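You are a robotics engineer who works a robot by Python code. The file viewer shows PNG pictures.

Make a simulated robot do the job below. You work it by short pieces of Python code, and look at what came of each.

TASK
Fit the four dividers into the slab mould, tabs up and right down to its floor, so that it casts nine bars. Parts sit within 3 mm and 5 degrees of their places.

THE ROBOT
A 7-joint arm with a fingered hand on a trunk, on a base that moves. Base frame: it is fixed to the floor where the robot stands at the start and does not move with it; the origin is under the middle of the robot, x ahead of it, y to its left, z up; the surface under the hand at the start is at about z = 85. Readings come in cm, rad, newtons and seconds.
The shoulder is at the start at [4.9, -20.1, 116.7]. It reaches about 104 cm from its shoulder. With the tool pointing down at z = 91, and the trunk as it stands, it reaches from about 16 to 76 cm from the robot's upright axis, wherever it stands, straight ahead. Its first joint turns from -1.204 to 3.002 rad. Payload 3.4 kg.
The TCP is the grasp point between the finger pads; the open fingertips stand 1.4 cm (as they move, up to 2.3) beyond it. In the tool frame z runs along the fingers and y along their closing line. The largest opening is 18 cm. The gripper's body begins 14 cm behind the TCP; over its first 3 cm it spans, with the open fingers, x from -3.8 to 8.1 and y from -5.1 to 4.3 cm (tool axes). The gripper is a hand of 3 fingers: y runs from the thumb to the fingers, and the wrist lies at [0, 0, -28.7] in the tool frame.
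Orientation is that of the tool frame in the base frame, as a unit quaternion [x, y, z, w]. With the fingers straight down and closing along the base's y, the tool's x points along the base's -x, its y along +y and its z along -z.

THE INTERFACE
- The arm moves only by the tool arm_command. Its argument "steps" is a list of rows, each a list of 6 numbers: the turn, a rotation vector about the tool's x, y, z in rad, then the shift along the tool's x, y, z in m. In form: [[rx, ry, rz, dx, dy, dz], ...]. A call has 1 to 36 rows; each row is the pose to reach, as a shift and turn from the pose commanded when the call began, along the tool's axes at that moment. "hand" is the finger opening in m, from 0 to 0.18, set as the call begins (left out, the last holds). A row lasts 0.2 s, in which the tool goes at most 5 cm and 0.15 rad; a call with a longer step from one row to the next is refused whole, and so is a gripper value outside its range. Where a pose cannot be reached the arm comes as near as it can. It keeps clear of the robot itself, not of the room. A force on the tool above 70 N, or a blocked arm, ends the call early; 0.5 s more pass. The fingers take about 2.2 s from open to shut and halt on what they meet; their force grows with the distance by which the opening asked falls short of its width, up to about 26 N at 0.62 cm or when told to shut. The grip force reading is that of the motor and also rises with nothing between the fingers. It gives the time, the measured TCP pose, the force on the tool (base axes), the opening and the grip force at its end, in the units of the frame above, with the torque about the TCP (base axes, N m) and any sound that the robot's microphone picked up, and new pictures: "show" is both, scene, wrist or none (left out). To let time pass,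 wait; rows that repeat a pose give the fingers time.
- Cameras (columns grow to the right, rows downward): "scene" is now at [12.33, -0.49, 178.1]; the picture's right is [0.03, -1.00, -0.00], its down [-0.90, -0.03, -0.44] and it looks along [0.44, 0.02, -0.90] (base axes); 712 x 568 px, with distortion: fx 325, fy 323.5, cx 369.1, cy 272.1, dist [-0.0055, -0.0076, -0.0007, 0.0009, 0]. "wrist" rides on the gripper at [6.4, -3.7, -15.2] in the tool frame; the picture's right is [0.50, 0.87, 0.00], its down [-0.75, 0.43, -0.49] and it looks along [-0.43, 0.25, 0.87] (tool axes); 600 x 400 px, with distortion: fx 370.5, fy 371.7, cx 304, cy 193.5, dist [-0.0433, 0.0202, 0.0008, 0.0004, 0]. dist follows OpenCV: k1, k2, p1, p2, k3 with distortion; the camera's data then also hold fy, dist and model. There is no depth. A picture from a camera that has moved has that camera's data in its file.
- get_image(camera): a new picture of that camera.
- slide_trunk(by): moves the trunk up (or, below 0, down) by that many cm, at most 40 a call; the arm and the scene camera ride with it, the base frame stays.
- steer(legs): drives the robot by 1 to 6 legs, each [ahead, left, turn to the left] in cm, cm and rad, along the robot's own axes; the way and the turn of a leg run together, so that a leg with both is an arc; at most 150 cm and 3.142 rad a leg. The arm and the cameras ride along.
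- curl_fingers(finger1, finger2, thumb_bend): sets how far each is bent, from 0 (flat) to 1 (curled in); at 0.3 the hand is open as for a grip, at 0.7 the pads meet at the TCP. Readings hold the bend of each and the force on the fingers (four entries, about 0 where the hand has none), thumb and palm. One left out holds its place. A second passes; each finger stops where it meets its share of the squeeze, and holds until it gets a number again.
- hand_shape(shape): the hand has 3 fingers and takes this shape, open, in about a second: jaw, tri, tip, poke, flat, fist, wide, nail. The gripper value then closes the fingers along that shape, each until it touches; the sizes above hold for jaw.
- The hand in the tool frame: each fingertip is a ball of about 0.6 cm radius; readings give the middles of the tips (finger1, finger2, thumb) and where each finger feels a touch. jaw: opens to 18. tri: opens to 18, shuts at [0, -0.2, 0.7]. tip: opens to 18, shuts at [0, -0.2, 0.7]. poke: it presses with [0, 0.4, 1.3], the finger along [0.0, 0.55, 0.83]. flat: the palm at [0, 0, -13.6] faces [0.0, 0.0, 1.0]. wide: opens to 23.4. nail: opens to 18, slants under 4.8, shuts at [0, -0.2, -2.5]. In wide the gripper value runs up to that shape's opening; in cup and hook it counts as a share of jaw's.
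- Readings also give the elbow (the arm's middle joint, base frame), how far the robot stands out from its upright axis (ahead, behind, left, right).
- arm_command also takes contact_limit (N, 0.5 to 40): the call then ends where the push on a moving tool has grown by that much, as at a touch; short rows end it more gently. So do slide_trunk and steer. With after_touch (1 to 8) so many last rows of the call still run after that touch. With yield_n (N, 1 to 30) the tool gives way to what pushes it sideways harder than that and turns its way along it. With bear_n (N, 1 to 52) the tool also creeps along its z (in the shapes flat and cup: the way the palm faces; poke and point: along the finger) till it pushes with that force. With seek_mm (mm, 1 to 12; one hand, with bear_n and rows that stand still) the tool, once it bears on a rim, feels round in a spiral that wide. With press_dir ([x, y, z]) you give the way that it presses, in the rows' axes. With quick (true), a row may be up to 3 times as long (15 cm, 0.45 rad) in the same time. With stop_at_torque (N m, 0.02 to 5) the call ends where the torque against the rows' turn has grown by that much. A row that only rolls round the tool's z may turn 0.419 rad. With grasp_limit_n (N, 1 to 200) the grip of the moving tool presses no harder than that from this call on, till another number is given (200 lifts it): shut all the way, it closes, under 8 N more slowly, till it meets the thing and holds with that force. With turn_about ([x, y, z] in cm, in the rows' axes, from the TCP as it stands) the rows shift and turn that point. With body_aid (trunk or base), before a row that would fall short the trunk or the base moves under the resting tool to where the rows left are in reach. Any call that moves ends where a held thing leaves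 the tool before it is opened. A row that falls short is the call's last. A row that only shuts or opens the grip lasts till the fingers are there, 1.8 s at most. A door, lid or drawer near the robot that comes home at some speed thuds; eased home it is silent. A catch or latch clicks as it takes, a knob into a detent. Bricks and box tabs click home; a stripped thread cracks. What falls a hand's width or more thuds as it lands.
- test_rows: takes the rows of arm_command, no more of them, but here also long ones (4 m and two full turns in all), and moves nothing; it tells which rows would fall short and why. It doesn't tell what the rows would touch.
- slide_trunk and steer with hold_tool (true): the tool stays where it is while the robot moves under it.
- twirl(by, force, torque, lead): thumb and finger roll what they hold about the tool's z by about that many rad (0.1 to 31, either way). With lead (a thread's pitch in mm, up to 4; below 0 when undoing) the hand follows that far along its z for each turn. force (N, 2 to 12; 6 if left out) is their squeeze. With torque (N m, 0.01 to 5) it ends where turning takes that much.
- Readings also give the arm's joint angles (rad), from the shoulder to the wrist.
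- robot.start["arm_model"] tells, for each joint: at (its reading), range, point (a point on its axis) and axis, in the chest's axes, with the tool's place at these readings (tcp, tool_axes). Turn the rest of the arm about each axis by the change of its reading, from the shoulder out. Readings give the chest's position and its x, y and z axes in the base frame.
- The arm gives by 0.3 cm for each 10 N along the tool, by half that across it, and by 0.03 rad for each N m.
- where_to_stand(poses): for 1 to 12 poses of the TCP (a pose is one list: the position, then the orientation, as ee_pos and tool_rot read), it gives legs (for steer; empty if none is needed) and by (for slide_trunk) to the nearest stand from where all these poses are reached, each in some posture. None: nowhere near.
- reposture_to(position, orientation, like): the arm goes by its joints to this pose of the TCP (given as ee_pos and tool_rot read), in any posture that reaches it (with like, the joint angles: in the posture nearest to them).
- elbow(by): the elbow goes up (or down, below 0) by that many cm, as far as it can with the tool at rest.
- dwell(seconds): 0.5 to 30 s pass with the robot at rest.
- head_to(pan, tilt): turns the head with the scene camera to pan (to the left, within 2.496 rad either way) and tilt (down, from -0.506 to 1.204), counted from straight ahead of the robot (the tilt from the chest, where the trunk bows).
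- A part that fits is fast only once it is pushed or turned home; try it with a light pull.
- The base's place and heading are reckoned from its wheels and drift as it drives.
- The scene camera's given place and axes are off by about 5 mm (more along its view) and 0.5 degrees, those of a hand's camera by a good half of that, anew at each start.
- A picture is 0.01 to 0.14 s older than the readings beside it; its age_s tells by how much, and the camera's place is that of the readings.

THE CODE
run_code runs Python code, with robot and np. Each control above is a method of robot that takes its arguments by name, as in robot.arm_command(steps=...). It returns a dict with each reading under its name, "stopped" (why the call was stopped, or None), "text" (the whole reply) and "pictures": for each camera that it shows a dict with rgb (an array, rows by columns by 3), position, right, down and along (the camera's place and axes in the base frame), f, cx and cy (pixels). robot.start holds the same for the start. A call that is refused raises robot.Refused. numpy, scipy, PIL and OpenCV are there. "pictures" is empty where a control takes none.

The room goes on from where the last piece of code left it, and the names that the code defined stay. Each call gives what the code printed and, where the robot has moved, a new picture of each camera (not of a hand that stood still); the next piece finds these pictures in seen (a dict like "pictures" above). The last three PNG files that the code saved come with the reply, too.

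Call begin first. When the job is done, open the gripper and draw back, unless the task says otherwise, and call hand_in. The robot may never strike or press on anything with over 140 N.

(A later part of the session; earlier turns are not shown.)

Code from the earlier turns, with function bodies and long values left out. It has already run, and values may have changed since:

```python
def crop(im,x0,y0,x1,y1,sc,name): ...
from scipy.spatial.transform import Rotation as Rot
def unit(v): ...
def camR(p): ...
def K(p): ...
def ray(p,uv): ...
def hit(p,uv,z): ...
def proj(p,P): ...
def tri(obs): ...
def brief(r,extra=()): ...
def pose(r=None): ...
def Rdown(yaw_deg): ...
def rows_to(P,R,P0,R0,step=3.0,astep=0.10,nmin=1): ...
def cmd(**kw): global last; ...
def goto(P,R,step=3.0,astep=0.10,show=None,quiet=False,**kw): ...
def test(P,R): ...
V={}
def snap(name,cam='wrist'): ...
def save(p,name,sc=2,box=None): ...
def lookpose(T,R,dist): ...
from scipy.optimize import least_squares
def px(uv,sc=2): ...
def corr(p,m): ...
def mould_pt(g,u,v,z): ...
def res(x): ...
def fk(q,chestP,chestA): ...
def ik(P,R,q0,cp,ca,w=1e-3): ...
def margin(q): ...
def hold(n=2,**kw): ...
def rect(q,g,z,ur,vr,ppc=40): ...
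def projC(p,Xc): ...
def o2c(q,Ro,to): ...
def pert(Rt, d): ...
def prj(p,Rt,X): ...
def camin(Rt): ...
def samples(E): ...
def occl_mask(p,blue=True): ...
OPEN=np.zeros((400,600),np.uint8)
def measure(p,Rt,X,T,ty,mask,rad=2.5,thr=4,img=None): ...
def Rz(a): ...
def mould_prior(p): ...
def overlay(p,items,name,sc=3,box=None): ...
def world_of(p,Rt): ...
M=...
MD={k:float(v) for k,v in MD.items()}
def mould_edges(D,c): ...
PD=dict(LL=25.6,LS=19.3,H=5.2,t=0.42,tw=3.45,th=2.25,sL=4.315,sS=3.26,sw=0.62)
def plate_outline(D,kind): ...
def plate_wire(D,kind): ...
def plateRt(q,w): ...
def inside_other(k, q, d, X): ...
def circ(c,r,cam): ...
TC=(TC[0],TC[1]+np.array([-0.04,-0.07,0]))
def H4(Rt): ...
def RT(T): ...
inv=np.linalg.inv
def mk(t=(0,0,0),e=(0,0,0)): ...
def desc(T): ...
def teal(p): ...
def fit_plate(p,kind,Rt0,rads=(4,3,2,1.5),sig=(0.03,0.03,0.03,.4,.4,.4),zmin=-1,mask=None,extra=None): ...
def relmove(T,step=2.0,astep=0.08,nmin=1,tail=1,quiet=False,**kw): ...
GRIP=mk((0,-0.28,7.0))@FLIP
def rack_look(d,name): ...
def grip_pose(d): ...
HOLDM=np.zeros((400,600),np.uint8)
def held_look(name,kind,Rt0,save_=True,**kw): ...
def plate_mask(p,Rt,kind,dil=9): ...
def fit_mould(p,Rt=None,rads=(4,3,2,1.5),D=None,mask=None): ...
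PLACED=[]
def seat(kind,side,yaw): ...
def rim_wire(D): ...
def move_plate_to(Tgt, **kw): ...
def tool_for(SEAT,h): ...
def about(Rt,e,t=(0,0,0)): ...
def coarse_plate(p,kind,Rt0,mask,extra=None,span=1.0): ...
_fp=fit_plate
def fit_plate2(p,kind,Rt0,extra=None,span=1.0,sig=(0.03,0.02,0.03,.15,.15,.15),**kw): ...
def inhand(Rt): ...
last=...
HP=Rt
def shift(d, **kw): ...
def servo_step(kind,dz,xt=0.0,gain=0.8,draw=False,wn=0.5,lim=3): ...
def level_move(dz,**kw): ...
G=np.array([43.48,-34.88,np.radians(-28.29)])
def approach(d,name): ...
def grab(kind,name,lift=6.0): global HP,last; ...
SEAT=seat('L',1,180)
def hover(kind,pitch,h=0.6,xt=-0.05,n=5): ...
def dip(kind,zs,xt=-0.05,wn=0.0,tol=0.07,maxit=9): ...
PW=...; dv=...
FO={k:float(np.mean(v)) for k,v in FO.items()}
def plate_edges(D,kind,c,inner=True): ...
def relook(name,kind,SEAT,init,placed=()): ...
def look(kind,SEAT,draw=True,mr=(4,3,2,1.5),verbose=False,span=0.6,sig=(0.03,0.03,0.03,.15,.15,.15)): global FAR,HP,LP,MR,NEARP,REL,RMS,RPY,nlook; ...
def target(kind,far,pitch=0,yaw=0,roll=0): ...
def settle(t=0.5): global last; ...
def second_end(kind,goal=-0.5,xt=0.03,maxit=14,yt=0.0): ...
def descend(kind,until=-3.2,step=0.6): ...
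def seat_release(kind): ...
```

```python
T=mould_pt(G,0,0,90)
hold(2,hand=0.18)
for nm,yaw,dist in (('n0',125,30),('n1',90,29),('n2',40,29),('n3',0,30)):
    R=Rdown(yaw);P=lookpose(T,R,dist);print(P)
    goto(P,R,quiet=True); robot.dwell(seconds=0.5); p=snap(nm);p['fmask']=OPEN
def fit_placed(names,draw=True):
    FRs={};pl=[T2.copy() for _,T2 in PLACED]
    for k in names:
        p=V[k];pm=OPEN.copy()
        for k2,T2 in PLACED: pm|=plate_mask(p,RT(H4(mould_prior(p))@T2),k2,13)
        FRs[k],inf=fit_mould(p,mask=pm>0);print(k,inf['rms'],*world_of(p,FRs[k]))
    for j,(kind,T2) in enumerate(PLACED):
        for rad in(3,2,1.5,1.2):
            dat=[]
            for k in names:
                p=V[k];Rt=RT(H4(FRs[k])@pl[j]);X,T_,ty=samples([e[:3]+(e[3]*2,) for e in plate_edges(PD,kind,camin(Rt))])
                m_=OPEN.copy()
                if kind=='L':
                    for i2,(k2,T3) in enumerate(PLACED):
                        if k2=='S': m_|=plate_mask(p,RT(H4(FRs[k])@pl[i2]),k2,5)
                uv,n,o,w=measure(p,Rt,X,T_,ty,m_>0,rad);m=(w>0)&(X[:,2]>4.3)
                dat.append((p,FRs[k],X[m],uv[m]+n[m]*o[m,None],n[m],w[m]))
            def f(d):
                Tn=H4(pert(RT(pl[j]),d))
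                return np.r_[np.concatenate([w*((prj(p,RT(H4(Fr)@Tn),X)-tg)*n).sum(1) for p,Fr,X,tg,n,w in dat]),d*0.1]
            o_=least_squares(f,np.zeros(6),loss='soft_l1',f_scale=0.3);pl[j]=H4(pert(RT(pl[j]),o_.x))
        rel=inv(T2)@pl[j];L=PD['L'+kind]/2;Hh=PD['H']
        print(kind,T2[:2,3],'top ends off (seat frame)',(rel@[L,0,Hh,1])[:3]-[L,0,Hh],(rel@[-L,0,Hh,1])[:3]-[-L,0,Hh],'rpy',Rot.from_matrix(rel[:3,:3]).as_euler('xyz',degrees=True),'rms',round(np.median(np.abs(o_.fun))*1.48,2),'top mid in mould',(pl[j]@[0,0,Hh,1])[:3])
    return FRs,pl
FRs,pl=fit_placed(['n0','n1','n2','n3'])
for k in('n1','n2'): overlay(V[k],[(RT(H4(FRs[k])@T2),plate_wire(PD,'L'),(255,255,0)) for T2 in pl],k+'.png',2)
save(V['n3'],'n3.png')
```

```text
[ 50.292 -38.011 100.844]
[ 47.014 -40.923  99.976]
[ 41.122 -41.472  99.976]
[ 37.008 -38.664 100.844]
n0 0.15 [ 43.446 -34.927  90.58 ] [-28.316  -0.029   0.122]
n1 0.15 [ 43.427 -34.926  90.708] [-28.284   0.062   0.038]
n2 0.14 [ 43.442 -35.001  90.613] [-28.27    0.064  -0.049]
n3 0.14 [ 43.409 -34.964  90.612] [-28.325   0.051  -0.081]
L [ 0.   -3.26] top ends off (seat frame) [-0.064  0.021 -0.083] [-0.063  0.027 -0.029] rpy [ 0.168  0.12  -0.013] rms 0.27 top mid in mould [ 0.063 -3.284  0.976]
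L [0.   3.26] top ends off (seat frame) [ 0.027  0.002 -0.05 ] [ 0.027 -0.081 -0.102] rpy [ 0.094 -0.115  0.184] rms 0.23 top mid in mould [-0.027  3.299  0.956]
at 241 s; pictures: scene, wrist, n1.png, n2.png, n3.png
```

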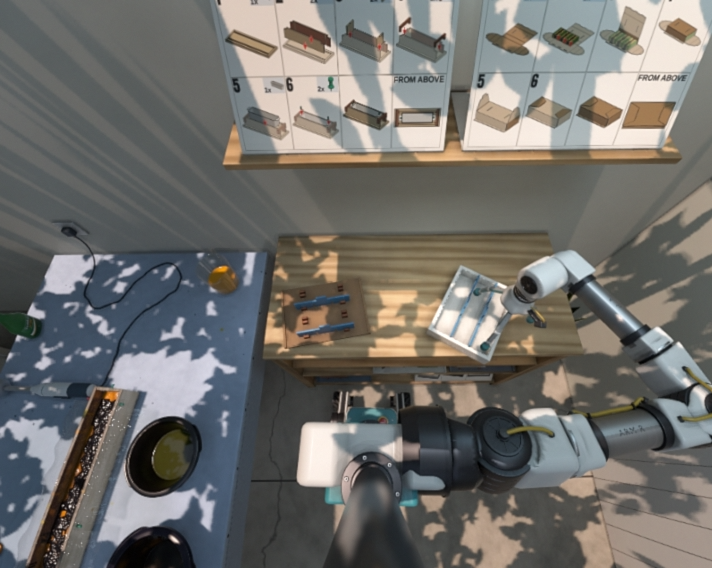

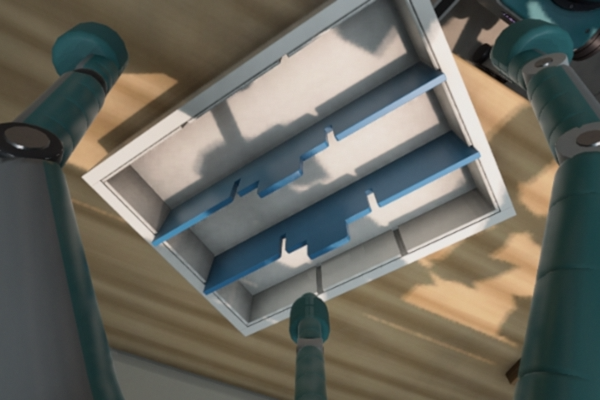

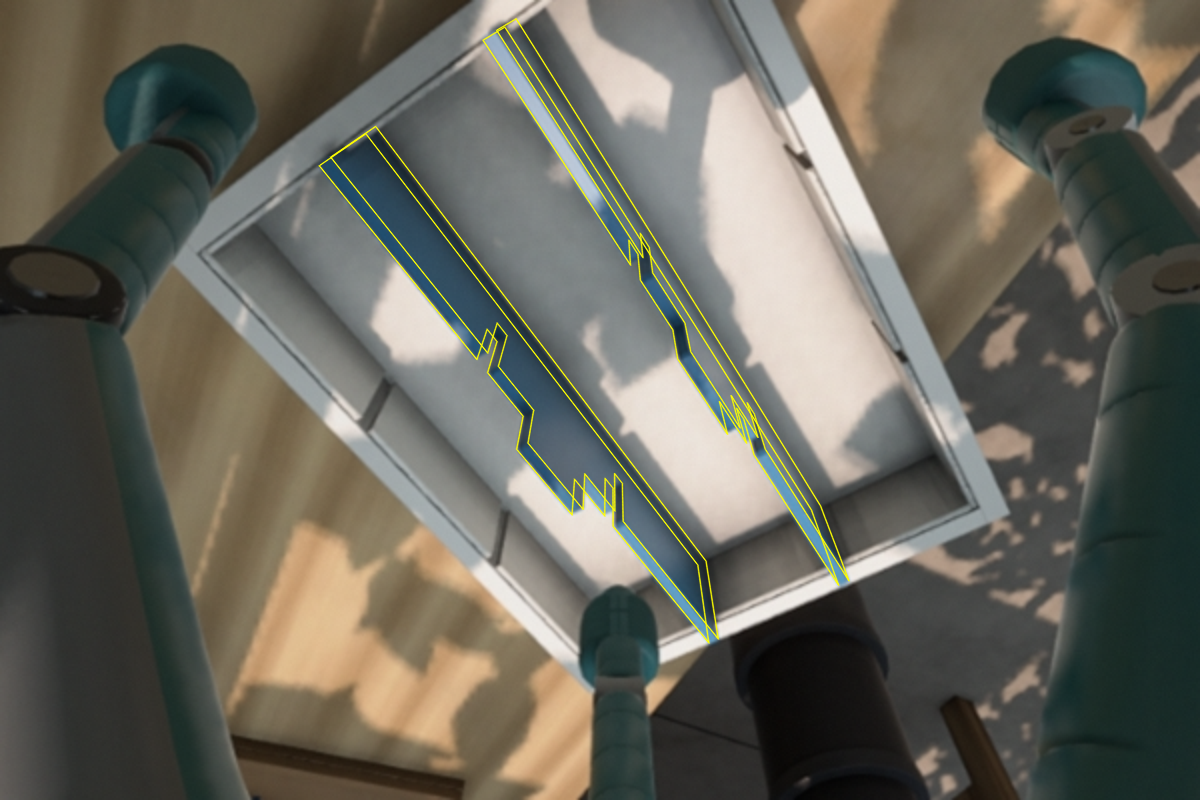

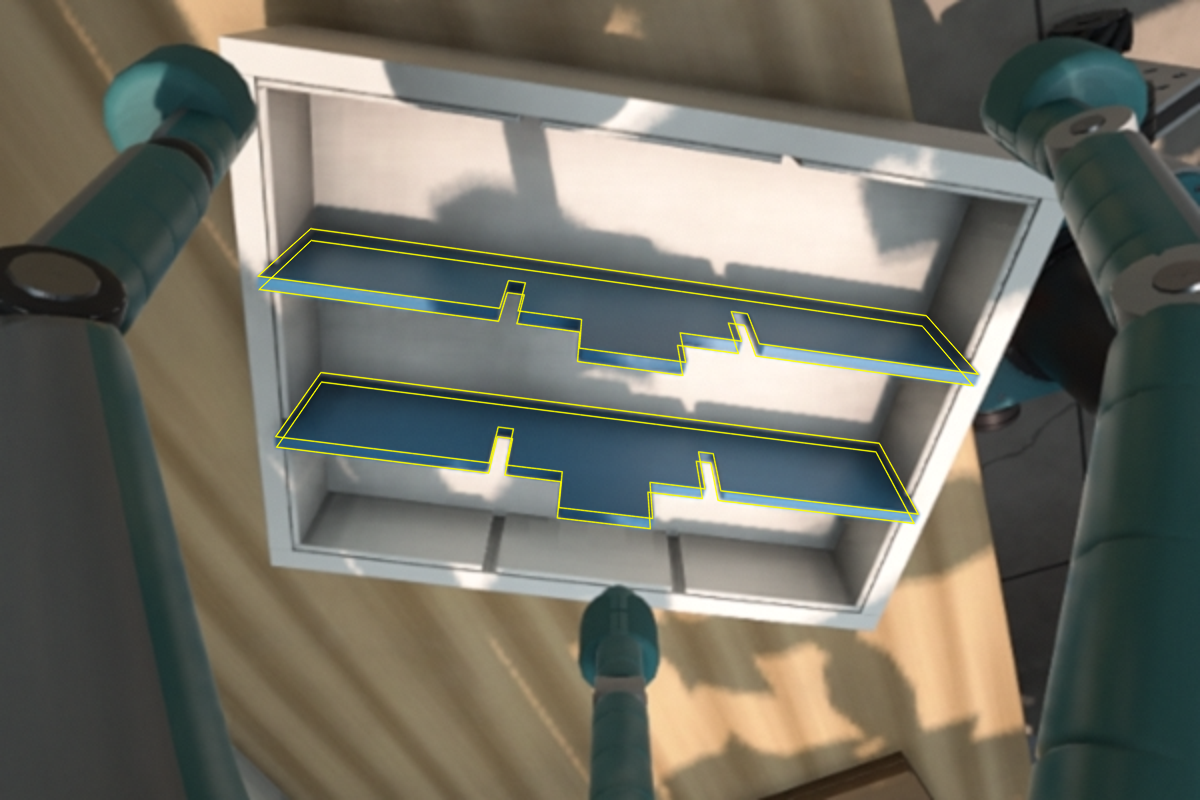

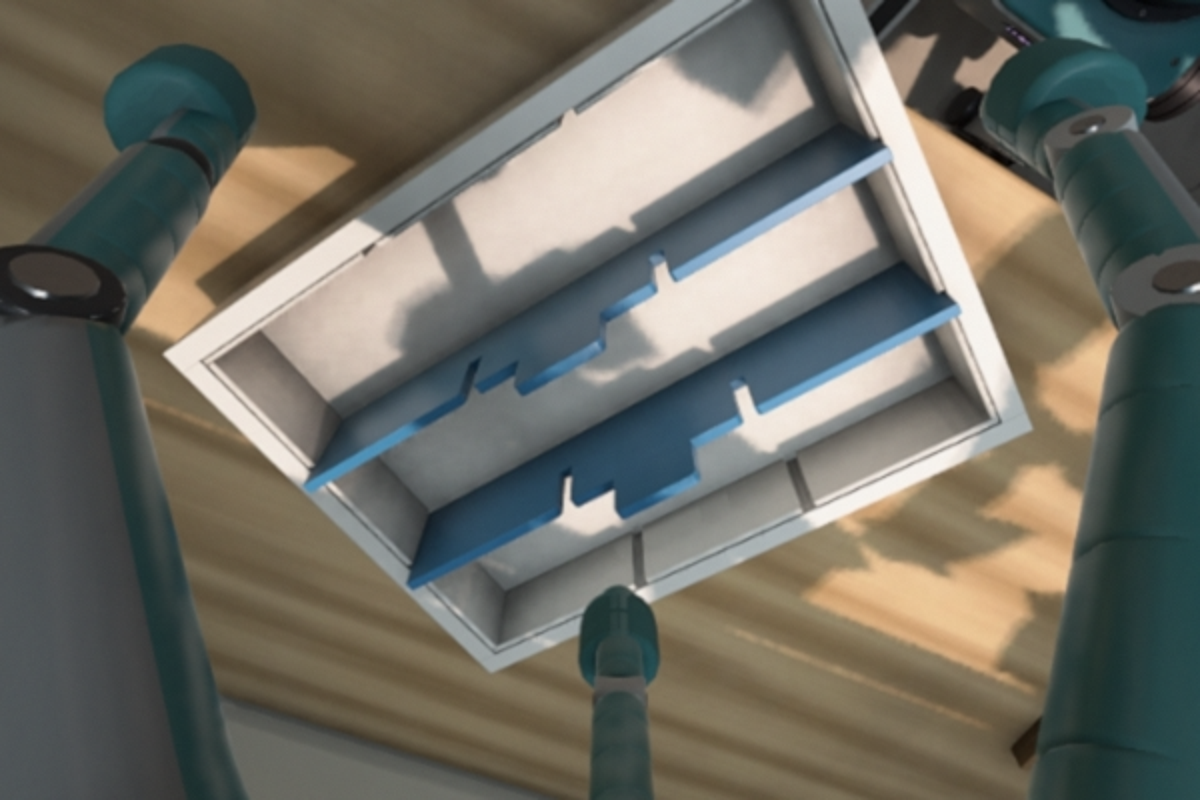

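```python
G=np.array([43.44,-34.95,np.radians(-28.3)]);ZR=90.63
LONG=[T.copy() for T in pl]
goto([40,-25,102],Rdown(60),quiet=True,hand=0.032)
mv=approach('S2','g7');print(last['joint angles'],last['elbow'])
```

```text
[45.996 17.759 92.297]
  F [0.01, -0.06, -0.06] T [0.01, -0.01, 0.0] z 94.81
{'n': 195, 'rms': 0.16, 'sd': array([0.095, 0.112, 0.031, 0.025, 0.012, 0.036])} 
move to grip [-0.006 -0.047  2.482  0.233 -0.613  0.136]
stopped=None | time=251.6 | ee_pos=[46.0, 17.93, 92.3] | tool_rot=[0.776, -0.631, -0.002, 0.001] | contact_force=[-0.5, -0.5, -0.5] | wrist_torque=[-0.01, 0.0, -0.03] | finger_gap=3.07 | gripper_force=0.0
  F [-0.13, -0.01, -0.18] T [0.0, -0.04, 0.0] z 92.28
{'n': 181, 'rms': 0.18, 'sd': array([0.085, 0.167, 0.043, 0.031, 0.014, 0.046])} 
move to grip [ 0.089  0.094 -0.02   0.244 -0.475  0.119]
[1.253, 0.002, -1.515, 1.276, -1.894, 1.531, 1.07] [38.95, -16.92, 123.71]
at 252 s; pictures: scene, wrist, g7.png
```

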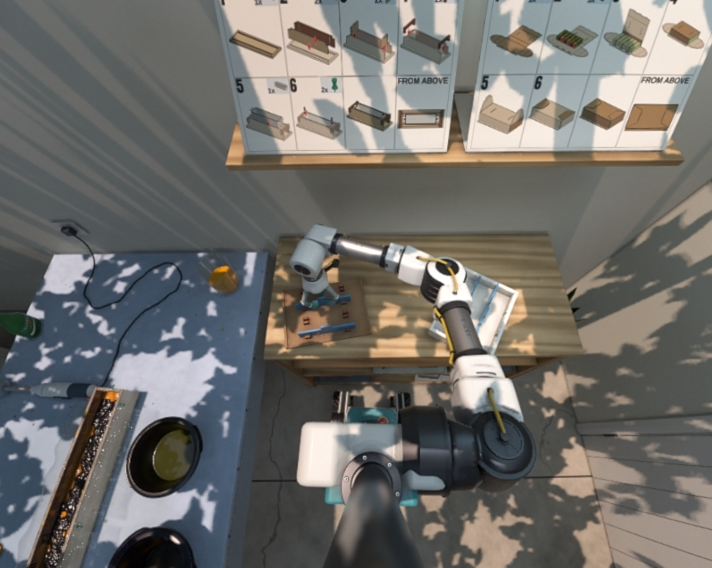

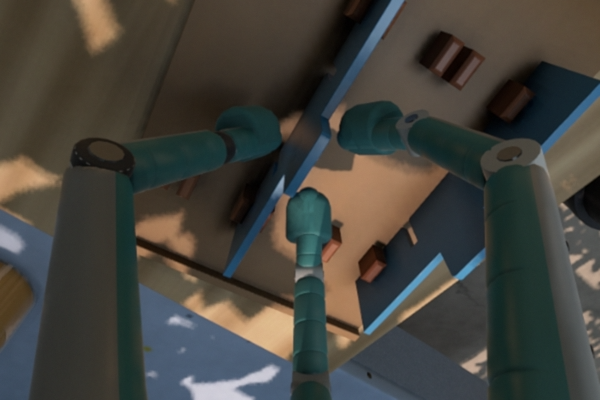

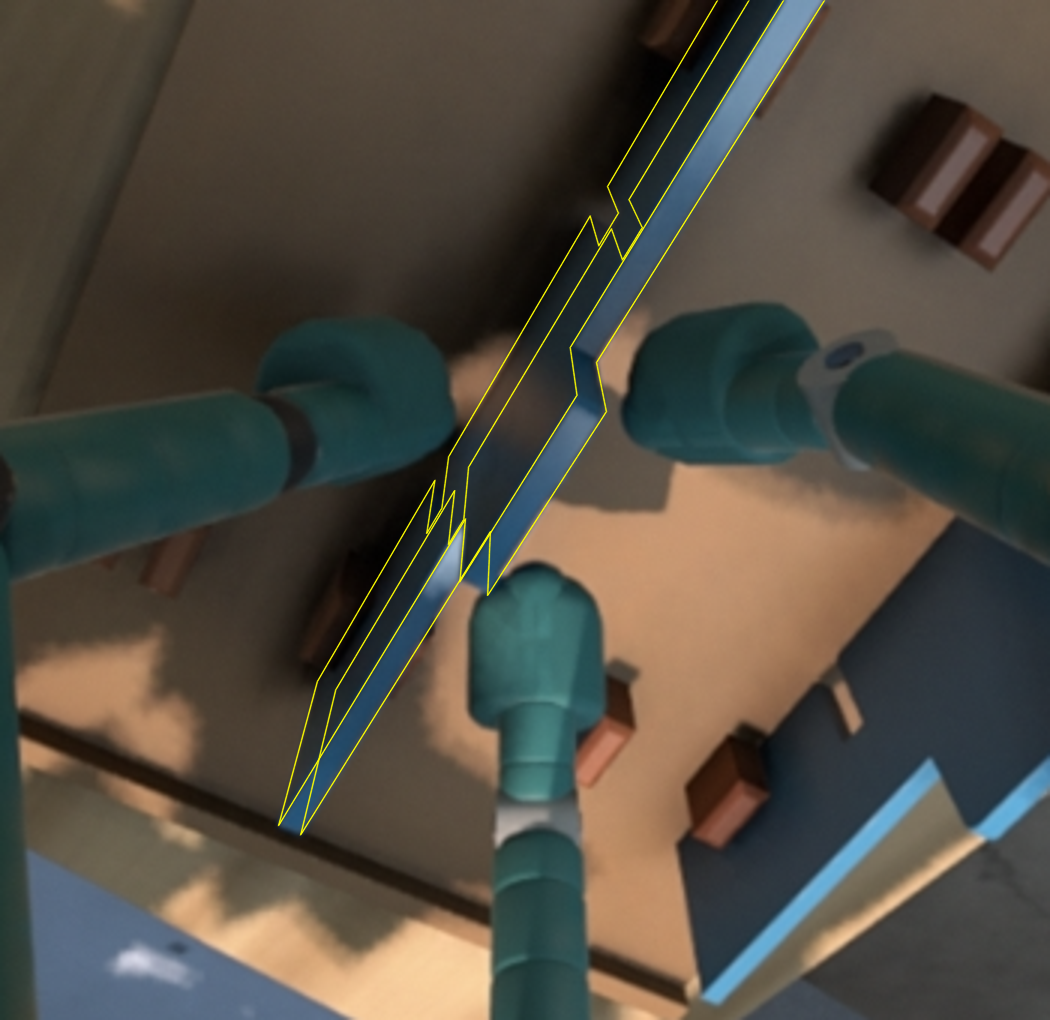

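```python
p=V['g7'];mask=p['fmask']>0;d6=np.zeros(6)
for rad in(4,3,2,1.5):
    q=corr(corr(p,M),d6);dat=[]
    for d in('S1','S2'):
        Rt=plateRt(q,PW[d]);X,T_,ty=samples([e[:3]+(e[3]*2,) for e in plate_edges(PD,'S',camin(Rt))])
        uv,n,o,w=measure(q,Rt,X,T_,ty,mask,rad);m=(w>0)&(X[:,2]>.1)
        dat.append((d,X[m],uv[m]+n[m]*o[m,None],n[m],w[m],ty[m]))
    def f(x):
        q=corr(corr(p,M),x);return np.r_[np.concatenate([w*((prj(q,plateRt(q,PW[d]),X)-tg)*n).sum(1) for d,X,tg,n,w,ty in dat]),x/[.002,.002,.002,.1,.1,.1]*.6]
    o_=least_squares(f,d6,loss='soft_l1',f_scale=.3);d6=o_.x
print(d6,np.median(np.abs(o_.fun))*1.48)
q=corr(corr(p,M),d6);Rt=plateRt(q,PW['S2']);print('in hand',inhand(Rt),'by readings',inhand(plateRt(corr(p,M),PW['S2'])))
d,X,tg,n,w,ty=dat[1]
for i in np.where(ty=='c')[0]:
    r0=((prj(q,Rt,X[i])-tg[i])*n[i]).sum();g=((prj(q,Rt,X[i]+[.01,0,0])-tg[i])*n[i]).sum()-r0;print(X[i],round(r0,2),round(-r0/g*.01,3))
overlay(p,[(plateRt(q,PW[d]),plate_wire(PD,'S'),(255,255,0)) for d in('S1','S2')],'o.png',3,(200,0,600,350))
```

```text
[ 0.     0.003  0.001 -0.037 -0.195  0.113] 0.20484702957560347
in hand [ 0.103  0.077 -0.093  0.417  0.038  0.006] by readings [ 0.211  0.032  0.103  0.279  0.131 -0.046]
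[ 9.71  -0.07   5.133] -0.63 0.051
[ 9.71  -0.05   5.133] -0.63 0.051
[ 9.71  -0.03   5.133] -0.63 0.051
[ 9.71  -0.01   5.133] -0.63 0.051
[9.71  0.01  5.133] -0.63 0.051
[9.71  0.03  5.133] -0.63 0.051
[9.71  0.05  5.133] -0.53 0.043
[9.71  0.07  5.133] -0.53 0.043
[-1.768 -0.07   7.332] 0.49 -0.021
[-1.768 -0.05   7.332] 0.49 -0.021
[-1.768 -0.03   7.332] 0.59 -0.026
[-1.768 -0.01   7.332] 0.59 -0.026
[-1.768  0.01   7.332] 0.59 -0.026
[-1.768  0.03   7.332] 0.59 -0.026
[-1.768  0.05   7.332] 0.59 -0.026
[-1.768  0.07   7.332] 0.69 -0.03
at 252 s; pictures: o.png
```

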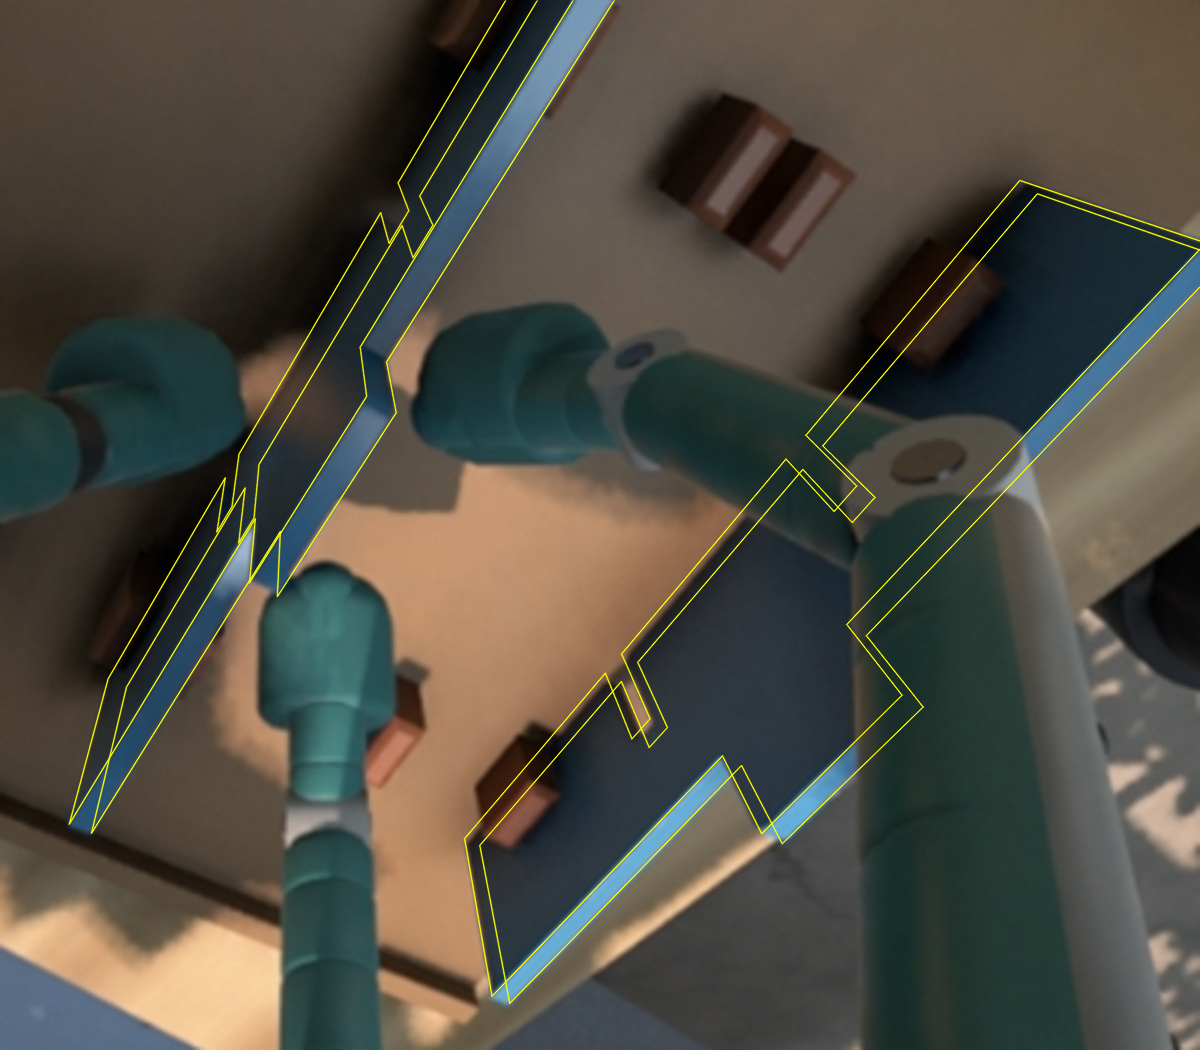

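```python
FO[9.7]=0.05
relmove(mk((0.06,0.03,0)),quiet=True);settle();mv=rack_look('S2','g8')
grab('S','g9',lift=6.5)
for j in range(2): HP,inf=_fp(V['g9'],'S',HP,rads=(2.5,2,1.5),sig=(.03,.03,.03,.15,.15,.15));print(inhand(HP),inf)
```

```text
F [0.01, 0.23, 0.0] T [0.03, -0.02, -0.02] z 92.4
{'n': 182, 'rms': 0.2, 'sd': array([0.087, 0.167, 0.042, 0.032, 0.014, 0.047])} 
move to grip [-0.022  0.102  0.084  0.333 -0.534  0.144]
stopped=None | time=256.1 | ee_pos=[45.95, 17.85, 92.38] | tool_rot=[0.776, -0.631, -0.002, 0.001] | contact_force=[0.3, 0.7, 0.9] | wrist_torque=[0.0, 0.01, -0.01] | finger_gap=0.54 | gripper_force=25.8 | fingertips=[[0.3, 0.45, 0.66], [-0.47, 0.4, 0.64], [-0.05, -0.76, 0.63]] | finger forces=[0.1, 0.1, 0.0, 0.0, 25.6, 0.0]
stopped=None | time=257.6 | ee_pos=[45.79, 18.06, 94.44] | tool_rot=[0.776, -0.631, -0.002, 0.001] | contact_force=[-0.1, -0.2, -0.1] | wrist_torque=[0.03, -0.02, -0.01] | finger_gap=0.54 | gripper_force=26.2
stopped=None | time=259.7 | ee_pos=[46.01, 17.75, 100.81] | tool_rot=[0.776, -0.631, -0.002, 0.001] | contact_force=[0.2, -0.1, 0.2] | wrist_torque=[-0.01, 0.01, -0.02] | finger_gap=0.54 | gripper_force=26.1
  F [-0.3, -0.09, -0.31] T [0.0, -0.02, 0.01] z 100.82
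[-0.039  0.158 -0.122  1.143 -0.539  0.357] {'n': 223, 'rms': 0.18, 'sd': array([0.04 , 0.071, 0.022, 0.013, 0.005, 0.019])}
[-0.037  0.157 -0.126  1.143 -0.533  0.358] {'n': 224, 'rms': 0.19, 'sd': array([0.039, 0.07 , 0.022, 0.012, 0.005, 0.019])}
[-0.037  0.157 -0.128  1.142 -0.523  0.355] {'n': 224, 'rms': 0.19, 'sd': array([0.039, 0.071, 0.022, 0.013, 0.005, 0.019])}
at 261 s; pictures: scene, wrist, g8.png, g9.png
```

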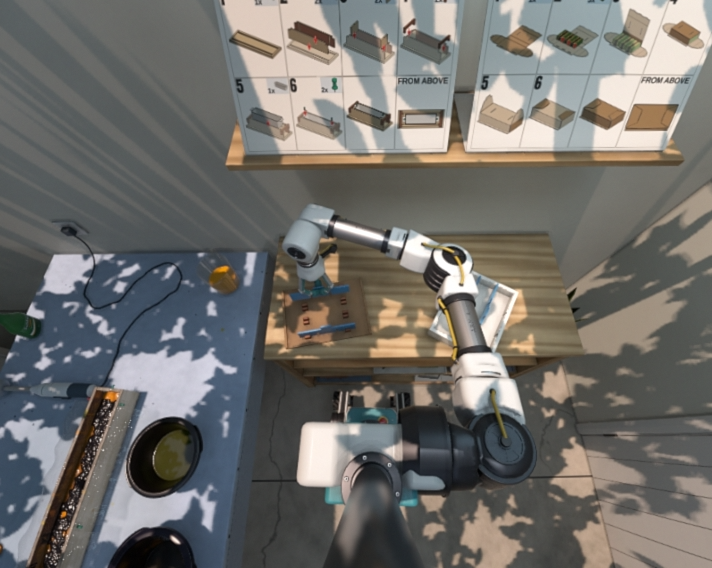

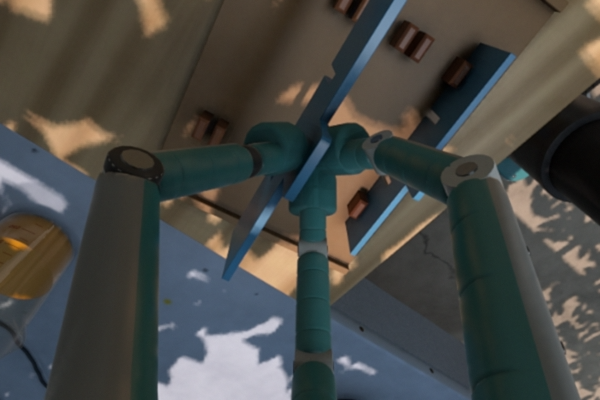

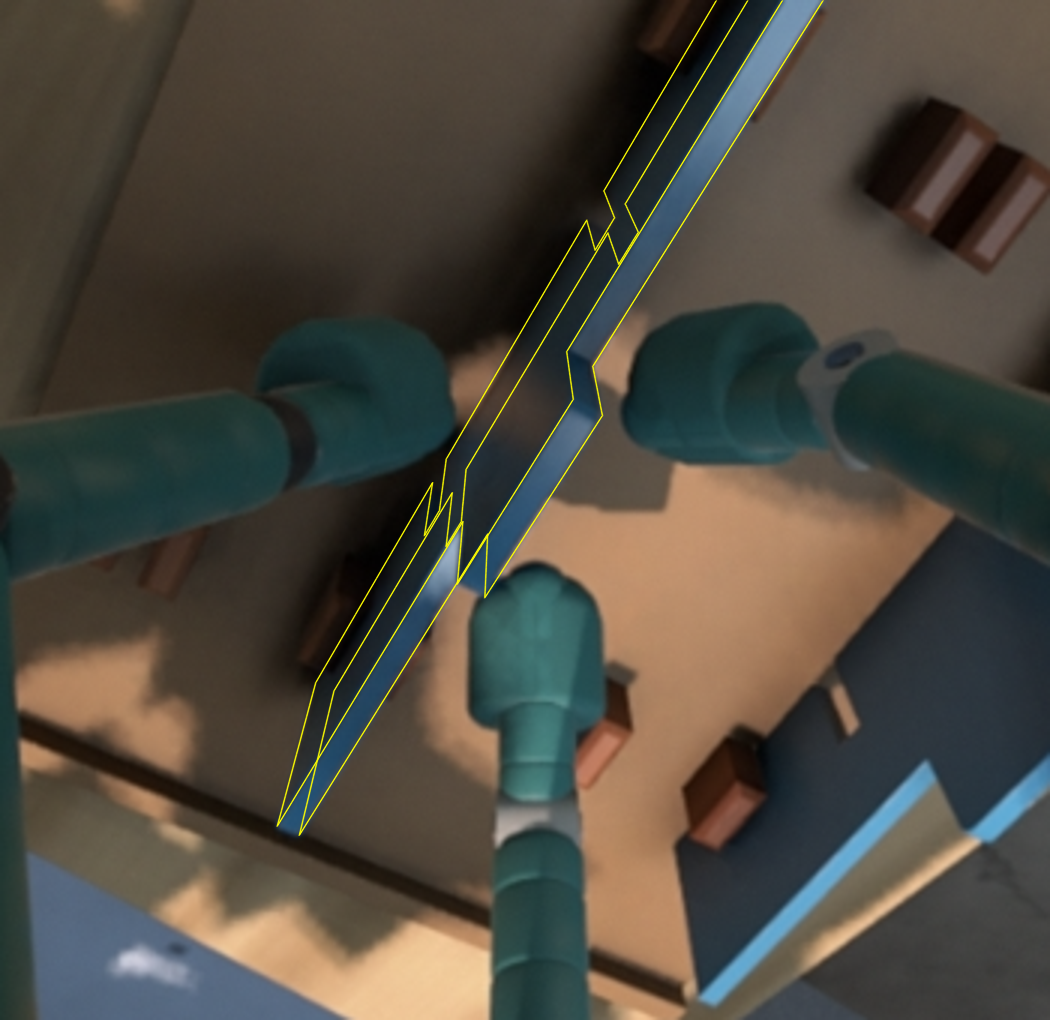

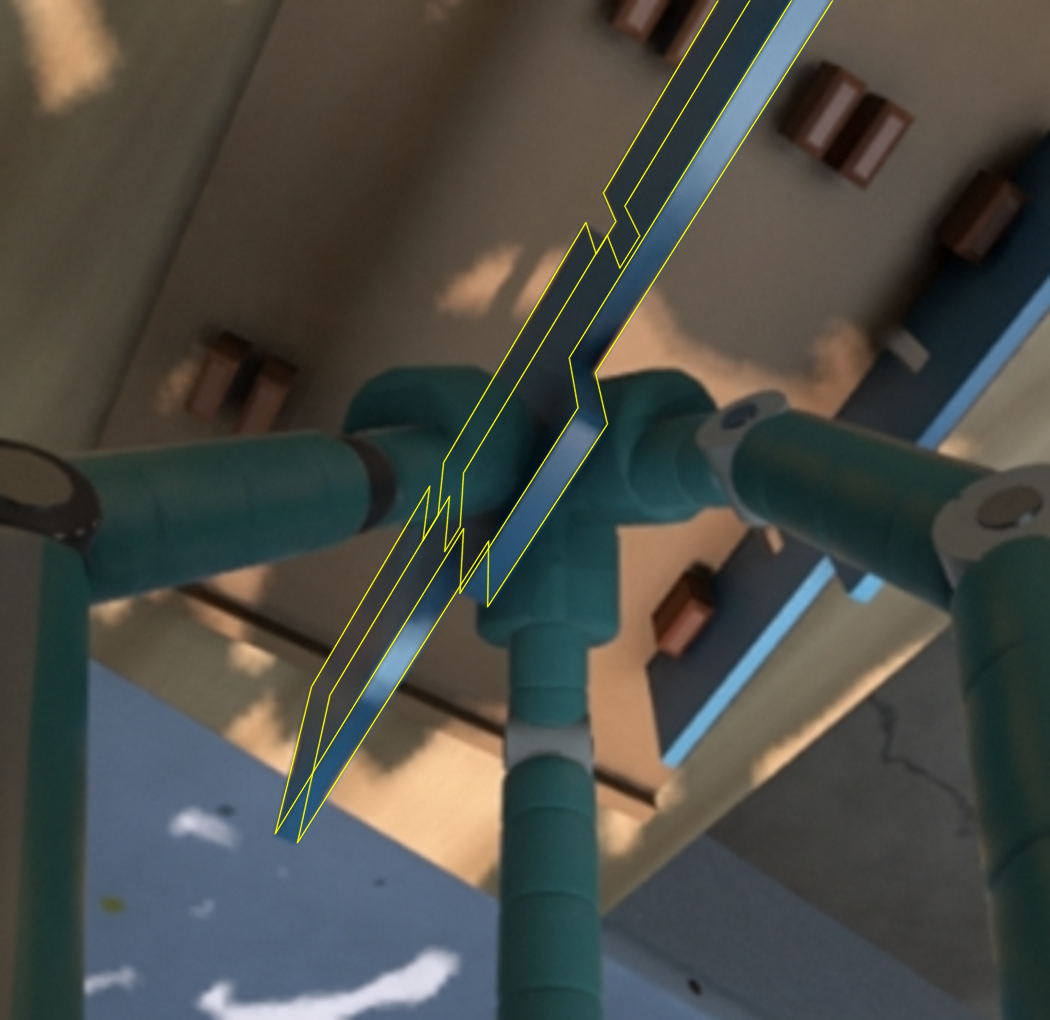

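```python
def edge_res(p,Rt,kind,mask):
    for e in plate_edges(PD,kind,camin(Rt)):
        X,T_,ty=samples([e[:3]+(e[3]*2,)]);uv,n,o,w=measure(p,Rt,X,T_,ty,mask,2);m=w>0
        if m.sum():
            gx=((prj(p,Rt,X+[.1,0,0])-uv)*n).sum(1)[m].mean()/.1
            print(e[2],np.round(e[0],2),np.round(e[1],2),m.sum(),'off px',round(np.median(o[m]),2),'w',round(w[m].mean(),2),'px/cm x',round(gx,1))
p=V['g7'];q=corr(corr(p,M),d6);Rref=plateRt(q,PW['S2']);edge_res(p,Rref,'S',p['fmask']>0)
print();edge_res(V['g9'],HP,'S',HOLDM>0)
for k,d in(('g2','L1'),('g5','L2')): print(k,inhand(plateRt(corr(corr(V[k],M),dv[k]),PW[d])))
```

```text
s [-1.75  0.25  5.53] [-1.75  0.25  7.03] 8 off px 0.0 w 1.0 px/cm x 14.8
s [-9.41  0.25  5.13] [-2.15  0.25  5.13] 21 off px 0.4 w 0.88 px/cm x -0.0
i [-9.41 -0.25  5.13] [-2.15 -0.25  5.13] 20 off px -0.4 w 1.0 px/cm x -0.0
s [-9.41 -0.25  0.  ] [-3.87 -0.25  0.  ] 11 off px -0.8 w 0.47 px/cm x -0.0
s [ 0.   -0.25  0.  ] [-2.63 -0.25  0.  ] 12 off px 0.7 w 0.46 px/cm x 0.0
s [ 9.71 -0.25  0.3 ] [ 9.71 -0.25  4.83] 18 off px -0.1 w 0.74 px/cm x 3.2
s [ 1.75 -0.25  5.53] [ 1.75 -0.25  7.03] 2 off px 0.05 w 1.0 px/cm x 8.0
s [9.41 0.25 5.13] [2.15 0.25 5.13] 28 off px 0.0 w 0.86 px/cm x 0.0
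i [ 9.41 -0.25  5.13] [ 2.15 -0.25  5.13] 32 off px 0.0 w 0.99 px/cm x 0.0
s [ 9.41 -0.25  0.  ] [ 3.87 -0.25  0.  ] 22 off px 0.95 w 0.45 px/cm x 0.0
s [ 0.   -0.25  0.  ] [ 2.63 -0.25  0.  ] 8 off px -0.7 w 1.0 px/cm x -0.0
s [-1.45  0.25  7.33] [1.45 0.25 7.33] 9 off px 0.5 w 0.96 px/cm x -0.0
i [-1.45 -0.25  7.33] [ 1.45 -0.25  7.33] 10 off px -0.25 w 1.0 px/cm x -0.0
c [ 9.76 -0.08  5.13] [9.76 0.08 5.13] 8 off px 0.0 w 1.0 px/cm x 12.4
c [-1.77 -0.08  7.33] [-1.77  0.08  7.33] 4 off px -0.6 w 0.42 px/cm x 22.8
k [ 3.57 -0.25  0.3 ] [ 3.57 -0.25  2.07] 2 off px 0.7 w 0.35 px/cm x 5.3
k [ 2.93 -0.25  0.3 ] [ 2.93 -0.25  2.07] 5 off px 0.0 w 0.63 px/cm x 5.8
k [-2.93 -0.25  0.3 ] [-2.93 -0.25  2.07] 6 off px 0.0 w 0.43 px/cm x 13.3
k [-3.57 -0.25  0.3 ] [-3.57 -0.25  2.07] 2 off px -0.3 w 0.28 px/cm x 14.7

s [-1.75  0.25  5.53] [-1.75  0.25  7.03] 3 off px 1.7 w 0.58 px/cm x 15.1
s [-9.41  0.25  5.13] [-2.15  0.25  5.13] 25 off px 0.5 w 0.96 px/cm x -0.0
i [-9.41 -0.25  5.13] [-2.15 -0.25  5.13] 23 off px -0.2 w 0.95 px/cm x -0.0
s [-9.41 -0.25  0.  ] [-3.87 -0.25  0.  ] 16 off px 0.0 w 0.94 px/cm x -0.0
s [ 0.   -0.25  0.  ] [-2.63 -0.25  0.  ] 12 off px 0.2 w 1.0 px/cm x 0.0
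s [ 9.71 -0.25  0.3 ] [ 9.71 -0.25  4.83] 20 off px 0.05 w 0.94 px/cm x 3.5
s [ 1.75 -0.25  5.53] [ 1.75 -0.25  7.03] 3 off px 0.7 w 0.41 px/cm x 8.8
s [9.41 0.25 5.13] [2.15 0.25 5.13] 32 off px -0.2 w 0.97 px/cm x 0.0
i [ 9.41 -0.25  5.13] [ 2.15 -0.25  5.13] 31 off px 0.3 w 0.73 px/cm x 0.0
s [ 9.41 -0.25  0.  ] [ 3.87 -0.25  0.  ] 13 off px 0.1 w 0.61 px/cm x 0.0
s [ 0.   -0.25  0.  ] [ 2.63 -0.25  0.  ] 1 off px -0.1 w 1.0 px/cm x -0.0
s [-1.45  0.25  7.33] [1.45 0.25 7.33] 11 off px -0.1 w 1.0 px/cm x -0.0
i [-1.45 -0.25  7.33] [ 1.45 -0.25  7.33] 8 off px -0.35 w 1.0 px/cm x -0.0
c [ 9.76 -0.08  5.13] [9.76 0.08 5.13] 8 off px 0.0 w 1.0 px/cm x 12.4
c [ 1.74 -0.08  7.33] [1.74 0.08 7.33] 8 off px 0.0 w 0.66 px/cm x 19.0
c [-1.77 -0.08  7.33] [-1.77  0.08  7.33] 7 off px 0.1 w 0.41 px/cm x 22.7
k [-2.93 -0.25  0.3 ] [-2.93 -0.25  2.07] 3 off px -1.4 w 0.4 px/cm x 13.6
k [-3.57 -0.25  0.3 ] [-3.57 -0.25  2.07] 6 off px -0.1 w 1.0 px/cm x 15.3
g2 [ 0.069 -0.052 -0.25   0.166 -0.116  0.194]
g5 [ 0.043 -0.057 -0.075  0.059  0.265  0.208]
at 261 s; pictures: none, as the robot has not moved
```

```python
def from_inhand(v): return RT(H4(TC)@mk((0,0,.5))@H4((Rot.from_rotvec(np.radians(v[3:])).as_matrix(),np.array(v[:3],float)))@mk((0,0,-.5))@GRIP)
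for k,mask,zmin in(('g7',V['g7']['fmask']>0,.1),('g8',V['g8']['fmask']>0,.1),('g9',HOLDM>0,-1)):
    for sp in(0.0003,0.03):
        R0=from_inhand([0,.1,-.05,0.4 if k!='g9' else 1.1,0.08,0.2])
        Rt,inf=_fp(V[k],'S',R0,rads=(4,3,2,1.5,1.5),sig=(.004 if k!='g9' else .03,sp,.03,.15,.15,.15),mask=mask,zmin=zmin);print(k,sp,inhand(Rt),inf['rms'],(inv(H4(TC))@H4(Rt))[:3,3])
        if k=='g9' and sp<0.001: Rpin=Rt
edge_res(V['g9'],Rpin,'S',HOLDM>0)
```

```text
g7 0.0003 [ 0.102  0.078 -0.093  0.435  0.074  0.001] 0.15 [ 0.111 -0.251  6.905]
g7 0.03 [ 0.062  0.112  0.064  0.349 -0.527  0.138] 0.21 [ 0.003 -0.208  7.062]
g8 0.0003 [ 0.015  0.068 -0.071  0.414  0.071  0.012] 0.2 [ 0.023 -0.259  6.926]
g8 0.03 [-0.048  0.115  0.157  0.338 -0.796  0.201] 0.2 [-0.137 -0.204  7.154]
g9 0.0003 [-0.061  0.14  -0.2    1.096  0.045  0.252] 0.29 [-0.054 -0.264  6.794]
g9 0.03 [-0.038  0.158 -0.125  1.146 -0.532  0.357] 0.17 [-0.096 -0.252  6.868]
s [-1.75  0.25  5.53] [-1.75  0.25  7.03] 4 off px 1.05 w 0.47 px/cm x 14.8
s [-9.41  0.25  5.13] [-2.15  0.25  5.13] 25 off px 0.6 w 0.96 px/cm x -0.0
i [-9.41 -0.25  5.13] [-2.15 -0.25  5.13] 23 off px -0.2 w 0.95 px/cm x -0.0
s [-9.41 -0.25  0.  ] [-3.87 -0.25  0.  ] 16 off px 0.0 w 0.94 px/cm x -0.0
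s [ 0.   -0.25  0.  ] [-2.63 -0.25  0.  ] 12 off px 0.2 w 1.0 px/cm x 0.0
s [ 9.71 -0.25  0.3 ] [ 9.71 -0.25  4.83] 20 off px 0.1 w 0.94 px/cm x 3.5
s [ 1.75 -0.25  5.53] [ 1.75 -0.25  7.03] 4 off px 0.25 w 0.41 px/cm x 8.5
s [9.41 0.25 5.13] [2.15 0.25 5.13] 32 off px -0.2 w 0.97 px/cm x 0.0
i [ 9.41 -0.25  5.13] [ 2.15 -0.25  5.13] 31 off px 0.3 w 0.73 px/cm x 0.0
s [ 9.41 -0.25  0.  ] [ 3.87 -0.25  0.  ] 13 off px 0.2 w 0.62 px/cm x 0.0
s [ 0.   -0.25  0.  ] [ 2.63 -0.25  0.  ] 1 off px -0.2 w 1.0 px/cm x -0.0
s [-1.45  0.25  7.33] [1.45 0.25 7.33] 11 off px -0.1 w 1.0 px/cm x -0.0
i [-1.45 -0.25  7.33] [ 1.45 -0.25  7.33] 8 off px -0.35 w 1.0 px/cm x -0.0
c [ 9.76 -0.08  5.13] [9.76 0.08 5.13] 8 off px 0.15 w 1.0 px/cm x 12.3
c [ 1.74 -0.08  7.33] [1.74 0.08 7.33] 8 off px -1.15 w 0.66 px/cm x 18.9
k [-2.93 -0.25  0.3 ] [-2.93 -0.25  2.07] 3 off px -1.1 w 0.38 px/cm x 13.3
k [-3.57 -0.25  0.3 ] [-3.57 -0.25  2.07] 6 off px 0.05 w 1.0 px/cm x 15.0
at 261 s; pictures: none, as the robot has not moved
```

```python
acc={}
notab=lambda X:~((X[:,2]>PD['H']+PD['th']-.01)&(np.abs(X[:,0])>1.6))
for k,init in(('g4',[.1,0,-.35,1.55,-.2,.7]),('t0',[.1,.05,-.37,1.6,0,-.75]),('k12',[.1,.05,-.37,1.6,0,-.85]),('k18',[.1,.05,-.37,1.6,0,-.85]),('g6',[.03,.09,-.14,.9,.3,0]),('k28',[.03,.09,-.14,1.1,.25,-.2]),('k35',[.03,.09,-.14,1.1,.25,-.2]),('k60',[.03,.09,-.14,1.15,1.45,-.2])):
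    Rt=from_inhand(init);p=V[k]
    for j in range(2): Rt,inf=_fp(p,'L',Rt,rads=(2.5,2,1.5),sig=(.03,.03,.03,.15,.15,.15),mask=HOLDM>0,extra=notab)
    out=[]
    for e in plate_edges(PD,'L',camin(Rt)):
        if e[2]=='c' and abs(e[0][0])<2:
            X,T_,ty=samples([e]);uv,n,o,w=measure(p,Rt,X,T_,ty,HOLDM>0,2.5);m=w>0
            gx=((prj(p,Rt,X+[.1,0,0])-uv)*n).sum(1).mean()/.1
            if m.sum(): v=np.median(o[m])/gx;out.append((round(e[0][0],2),round(v,3),round(w[m].mean(),2)));acc.setdefault(np.sign(e[0][0]),[]).append(v)
    print(k,inhand(Rt),inf['rms'],out)
print({k:(np.median(v),np.std(v)) for k,v in acc.items()})
```

```text
g4 [ 0.073 -0.033 -0.356  1.535 -0.25   0.648] 0.15 [(1.74, np.float64(-0.005), np.float64(0.94)), (-1.77, np.float64(0.006), np.float64(0.43))]
t0 [ 0.093  0.041 -0.361  1.615 -0.023 -0.799] 0.2 [(1.74, np.float64(-0.029), np.float64(0.87)), (-1.77, np.float64(0.002), np.float64(0.28))]
k12 [ 0.095  0.049 -0.322  1.676 -0.204 -0.815] 0.16 [(1.74, np.float64(0.024), np.float64(1.0)), (-1.77, np.float64(-0.035), np.float64(0.28))]
k18 [ 0.097  0.045 -0.349  1.687 -0.1   -0.846] 0.17 [(1.74, np.float64(0.013), np.float64(1.0))]
g6 [ 0.031  0.078 -0.194  0.905  0.631  0.021] 0.26 [(1.74, np.float64(-0.005), np.float64(0.86))]
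k28 [ 0.032  0.078 -0.165  1.067  0.407 -0.209] 0.23 [(1.74, np.float64(-0.013), np.float64(1.0)), (-1.77, np.float64(0.009), np.float64(0.29))]
k35 [ 0.032  0.08  -0.16   1.086  0.308 -0.201] 0.2 [(1.74, np.float64(-0.013), np.float64(1.0))]
k60 [ 0.027  0.085 -0.161  1.154  1.475 -0.228] 0.16 [(1.74, np.float64(-0.013), np.float64(1.0)), (-1.77, np.float64(0.0), np.float64(0.33))]
{np.float64(1.0): (np.float64(-0.00927055273857912), np.float64(0.015451052868931274)), np.float64(-1.0): (np.float64(0.0021646537397270026), np.float64(0.01591520962222848))}
at 261 s; pictures: none, as the robot has not moved
```

```python
SEAT=seat('S',-1,90)
P,R=tool_for(SEAT,MD['H']+4.5);print(P,R.as_quat())
goto([45,0,102.3],Rdown(100),step=2,quiet=True)
goto([P[0],P[1],102.6],R,step=2,astep=0.06);settle(1)
look('S',SEAT,span=1.0,verbose=True)
overlay(LP,[(MR,rim_wire(MD),(255,0,0)),(HP,plate_wire(PD,'S'),(255,255,0))]+[(RT(H4(MR)@T2),plate_wire(PD,'L'),(0,255,0)) for T2 in LONG],'look.png',2)
```

```text
[ 39.523 -32.878 101.999] [-0.515  0.857  0.006 -0.009]
stopped=None | time=267.1 | ee_pos=[39.31, -32.8, 102.52] | tool_rot=[-0.513, 0.859, 0.005, -0.007] | contact_force=[-0.1, 0.8, -0.8] | wrist_torque=[0.04, -0.02, 0.01] | finger_gap=0.55 | gripper_force=26.0
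  F [-0.06, 0.39, -0.48] T [0.0, 0.0, -0.03] z 102.52
plate {'n': 229, 'rms': 0.24, 'sd': array([0.042, 0.087, 0.024, 0.023, 0.007, 0.032])} 
mould {'n': 218, 'rms': 0.15, 'sd': array([0.055, 0.048, 0.023, 0.007, 0.006, 0.007])} [ 43.507 -34.779  90.513] [-28.335   0.016   0.037]
  hand [-0.28  0.26  0.29  1.65 -1.38  0.54] | far [0.19 0.15 5.01] near [0.2  0.29 4.71] rpy [-0.79 -0.88 -0.39] | rms 0.24 0.15 mould [ 43.51 -34.78  90.51] -28.34
at 268 s; pictures: scene, wrist, look.png
```

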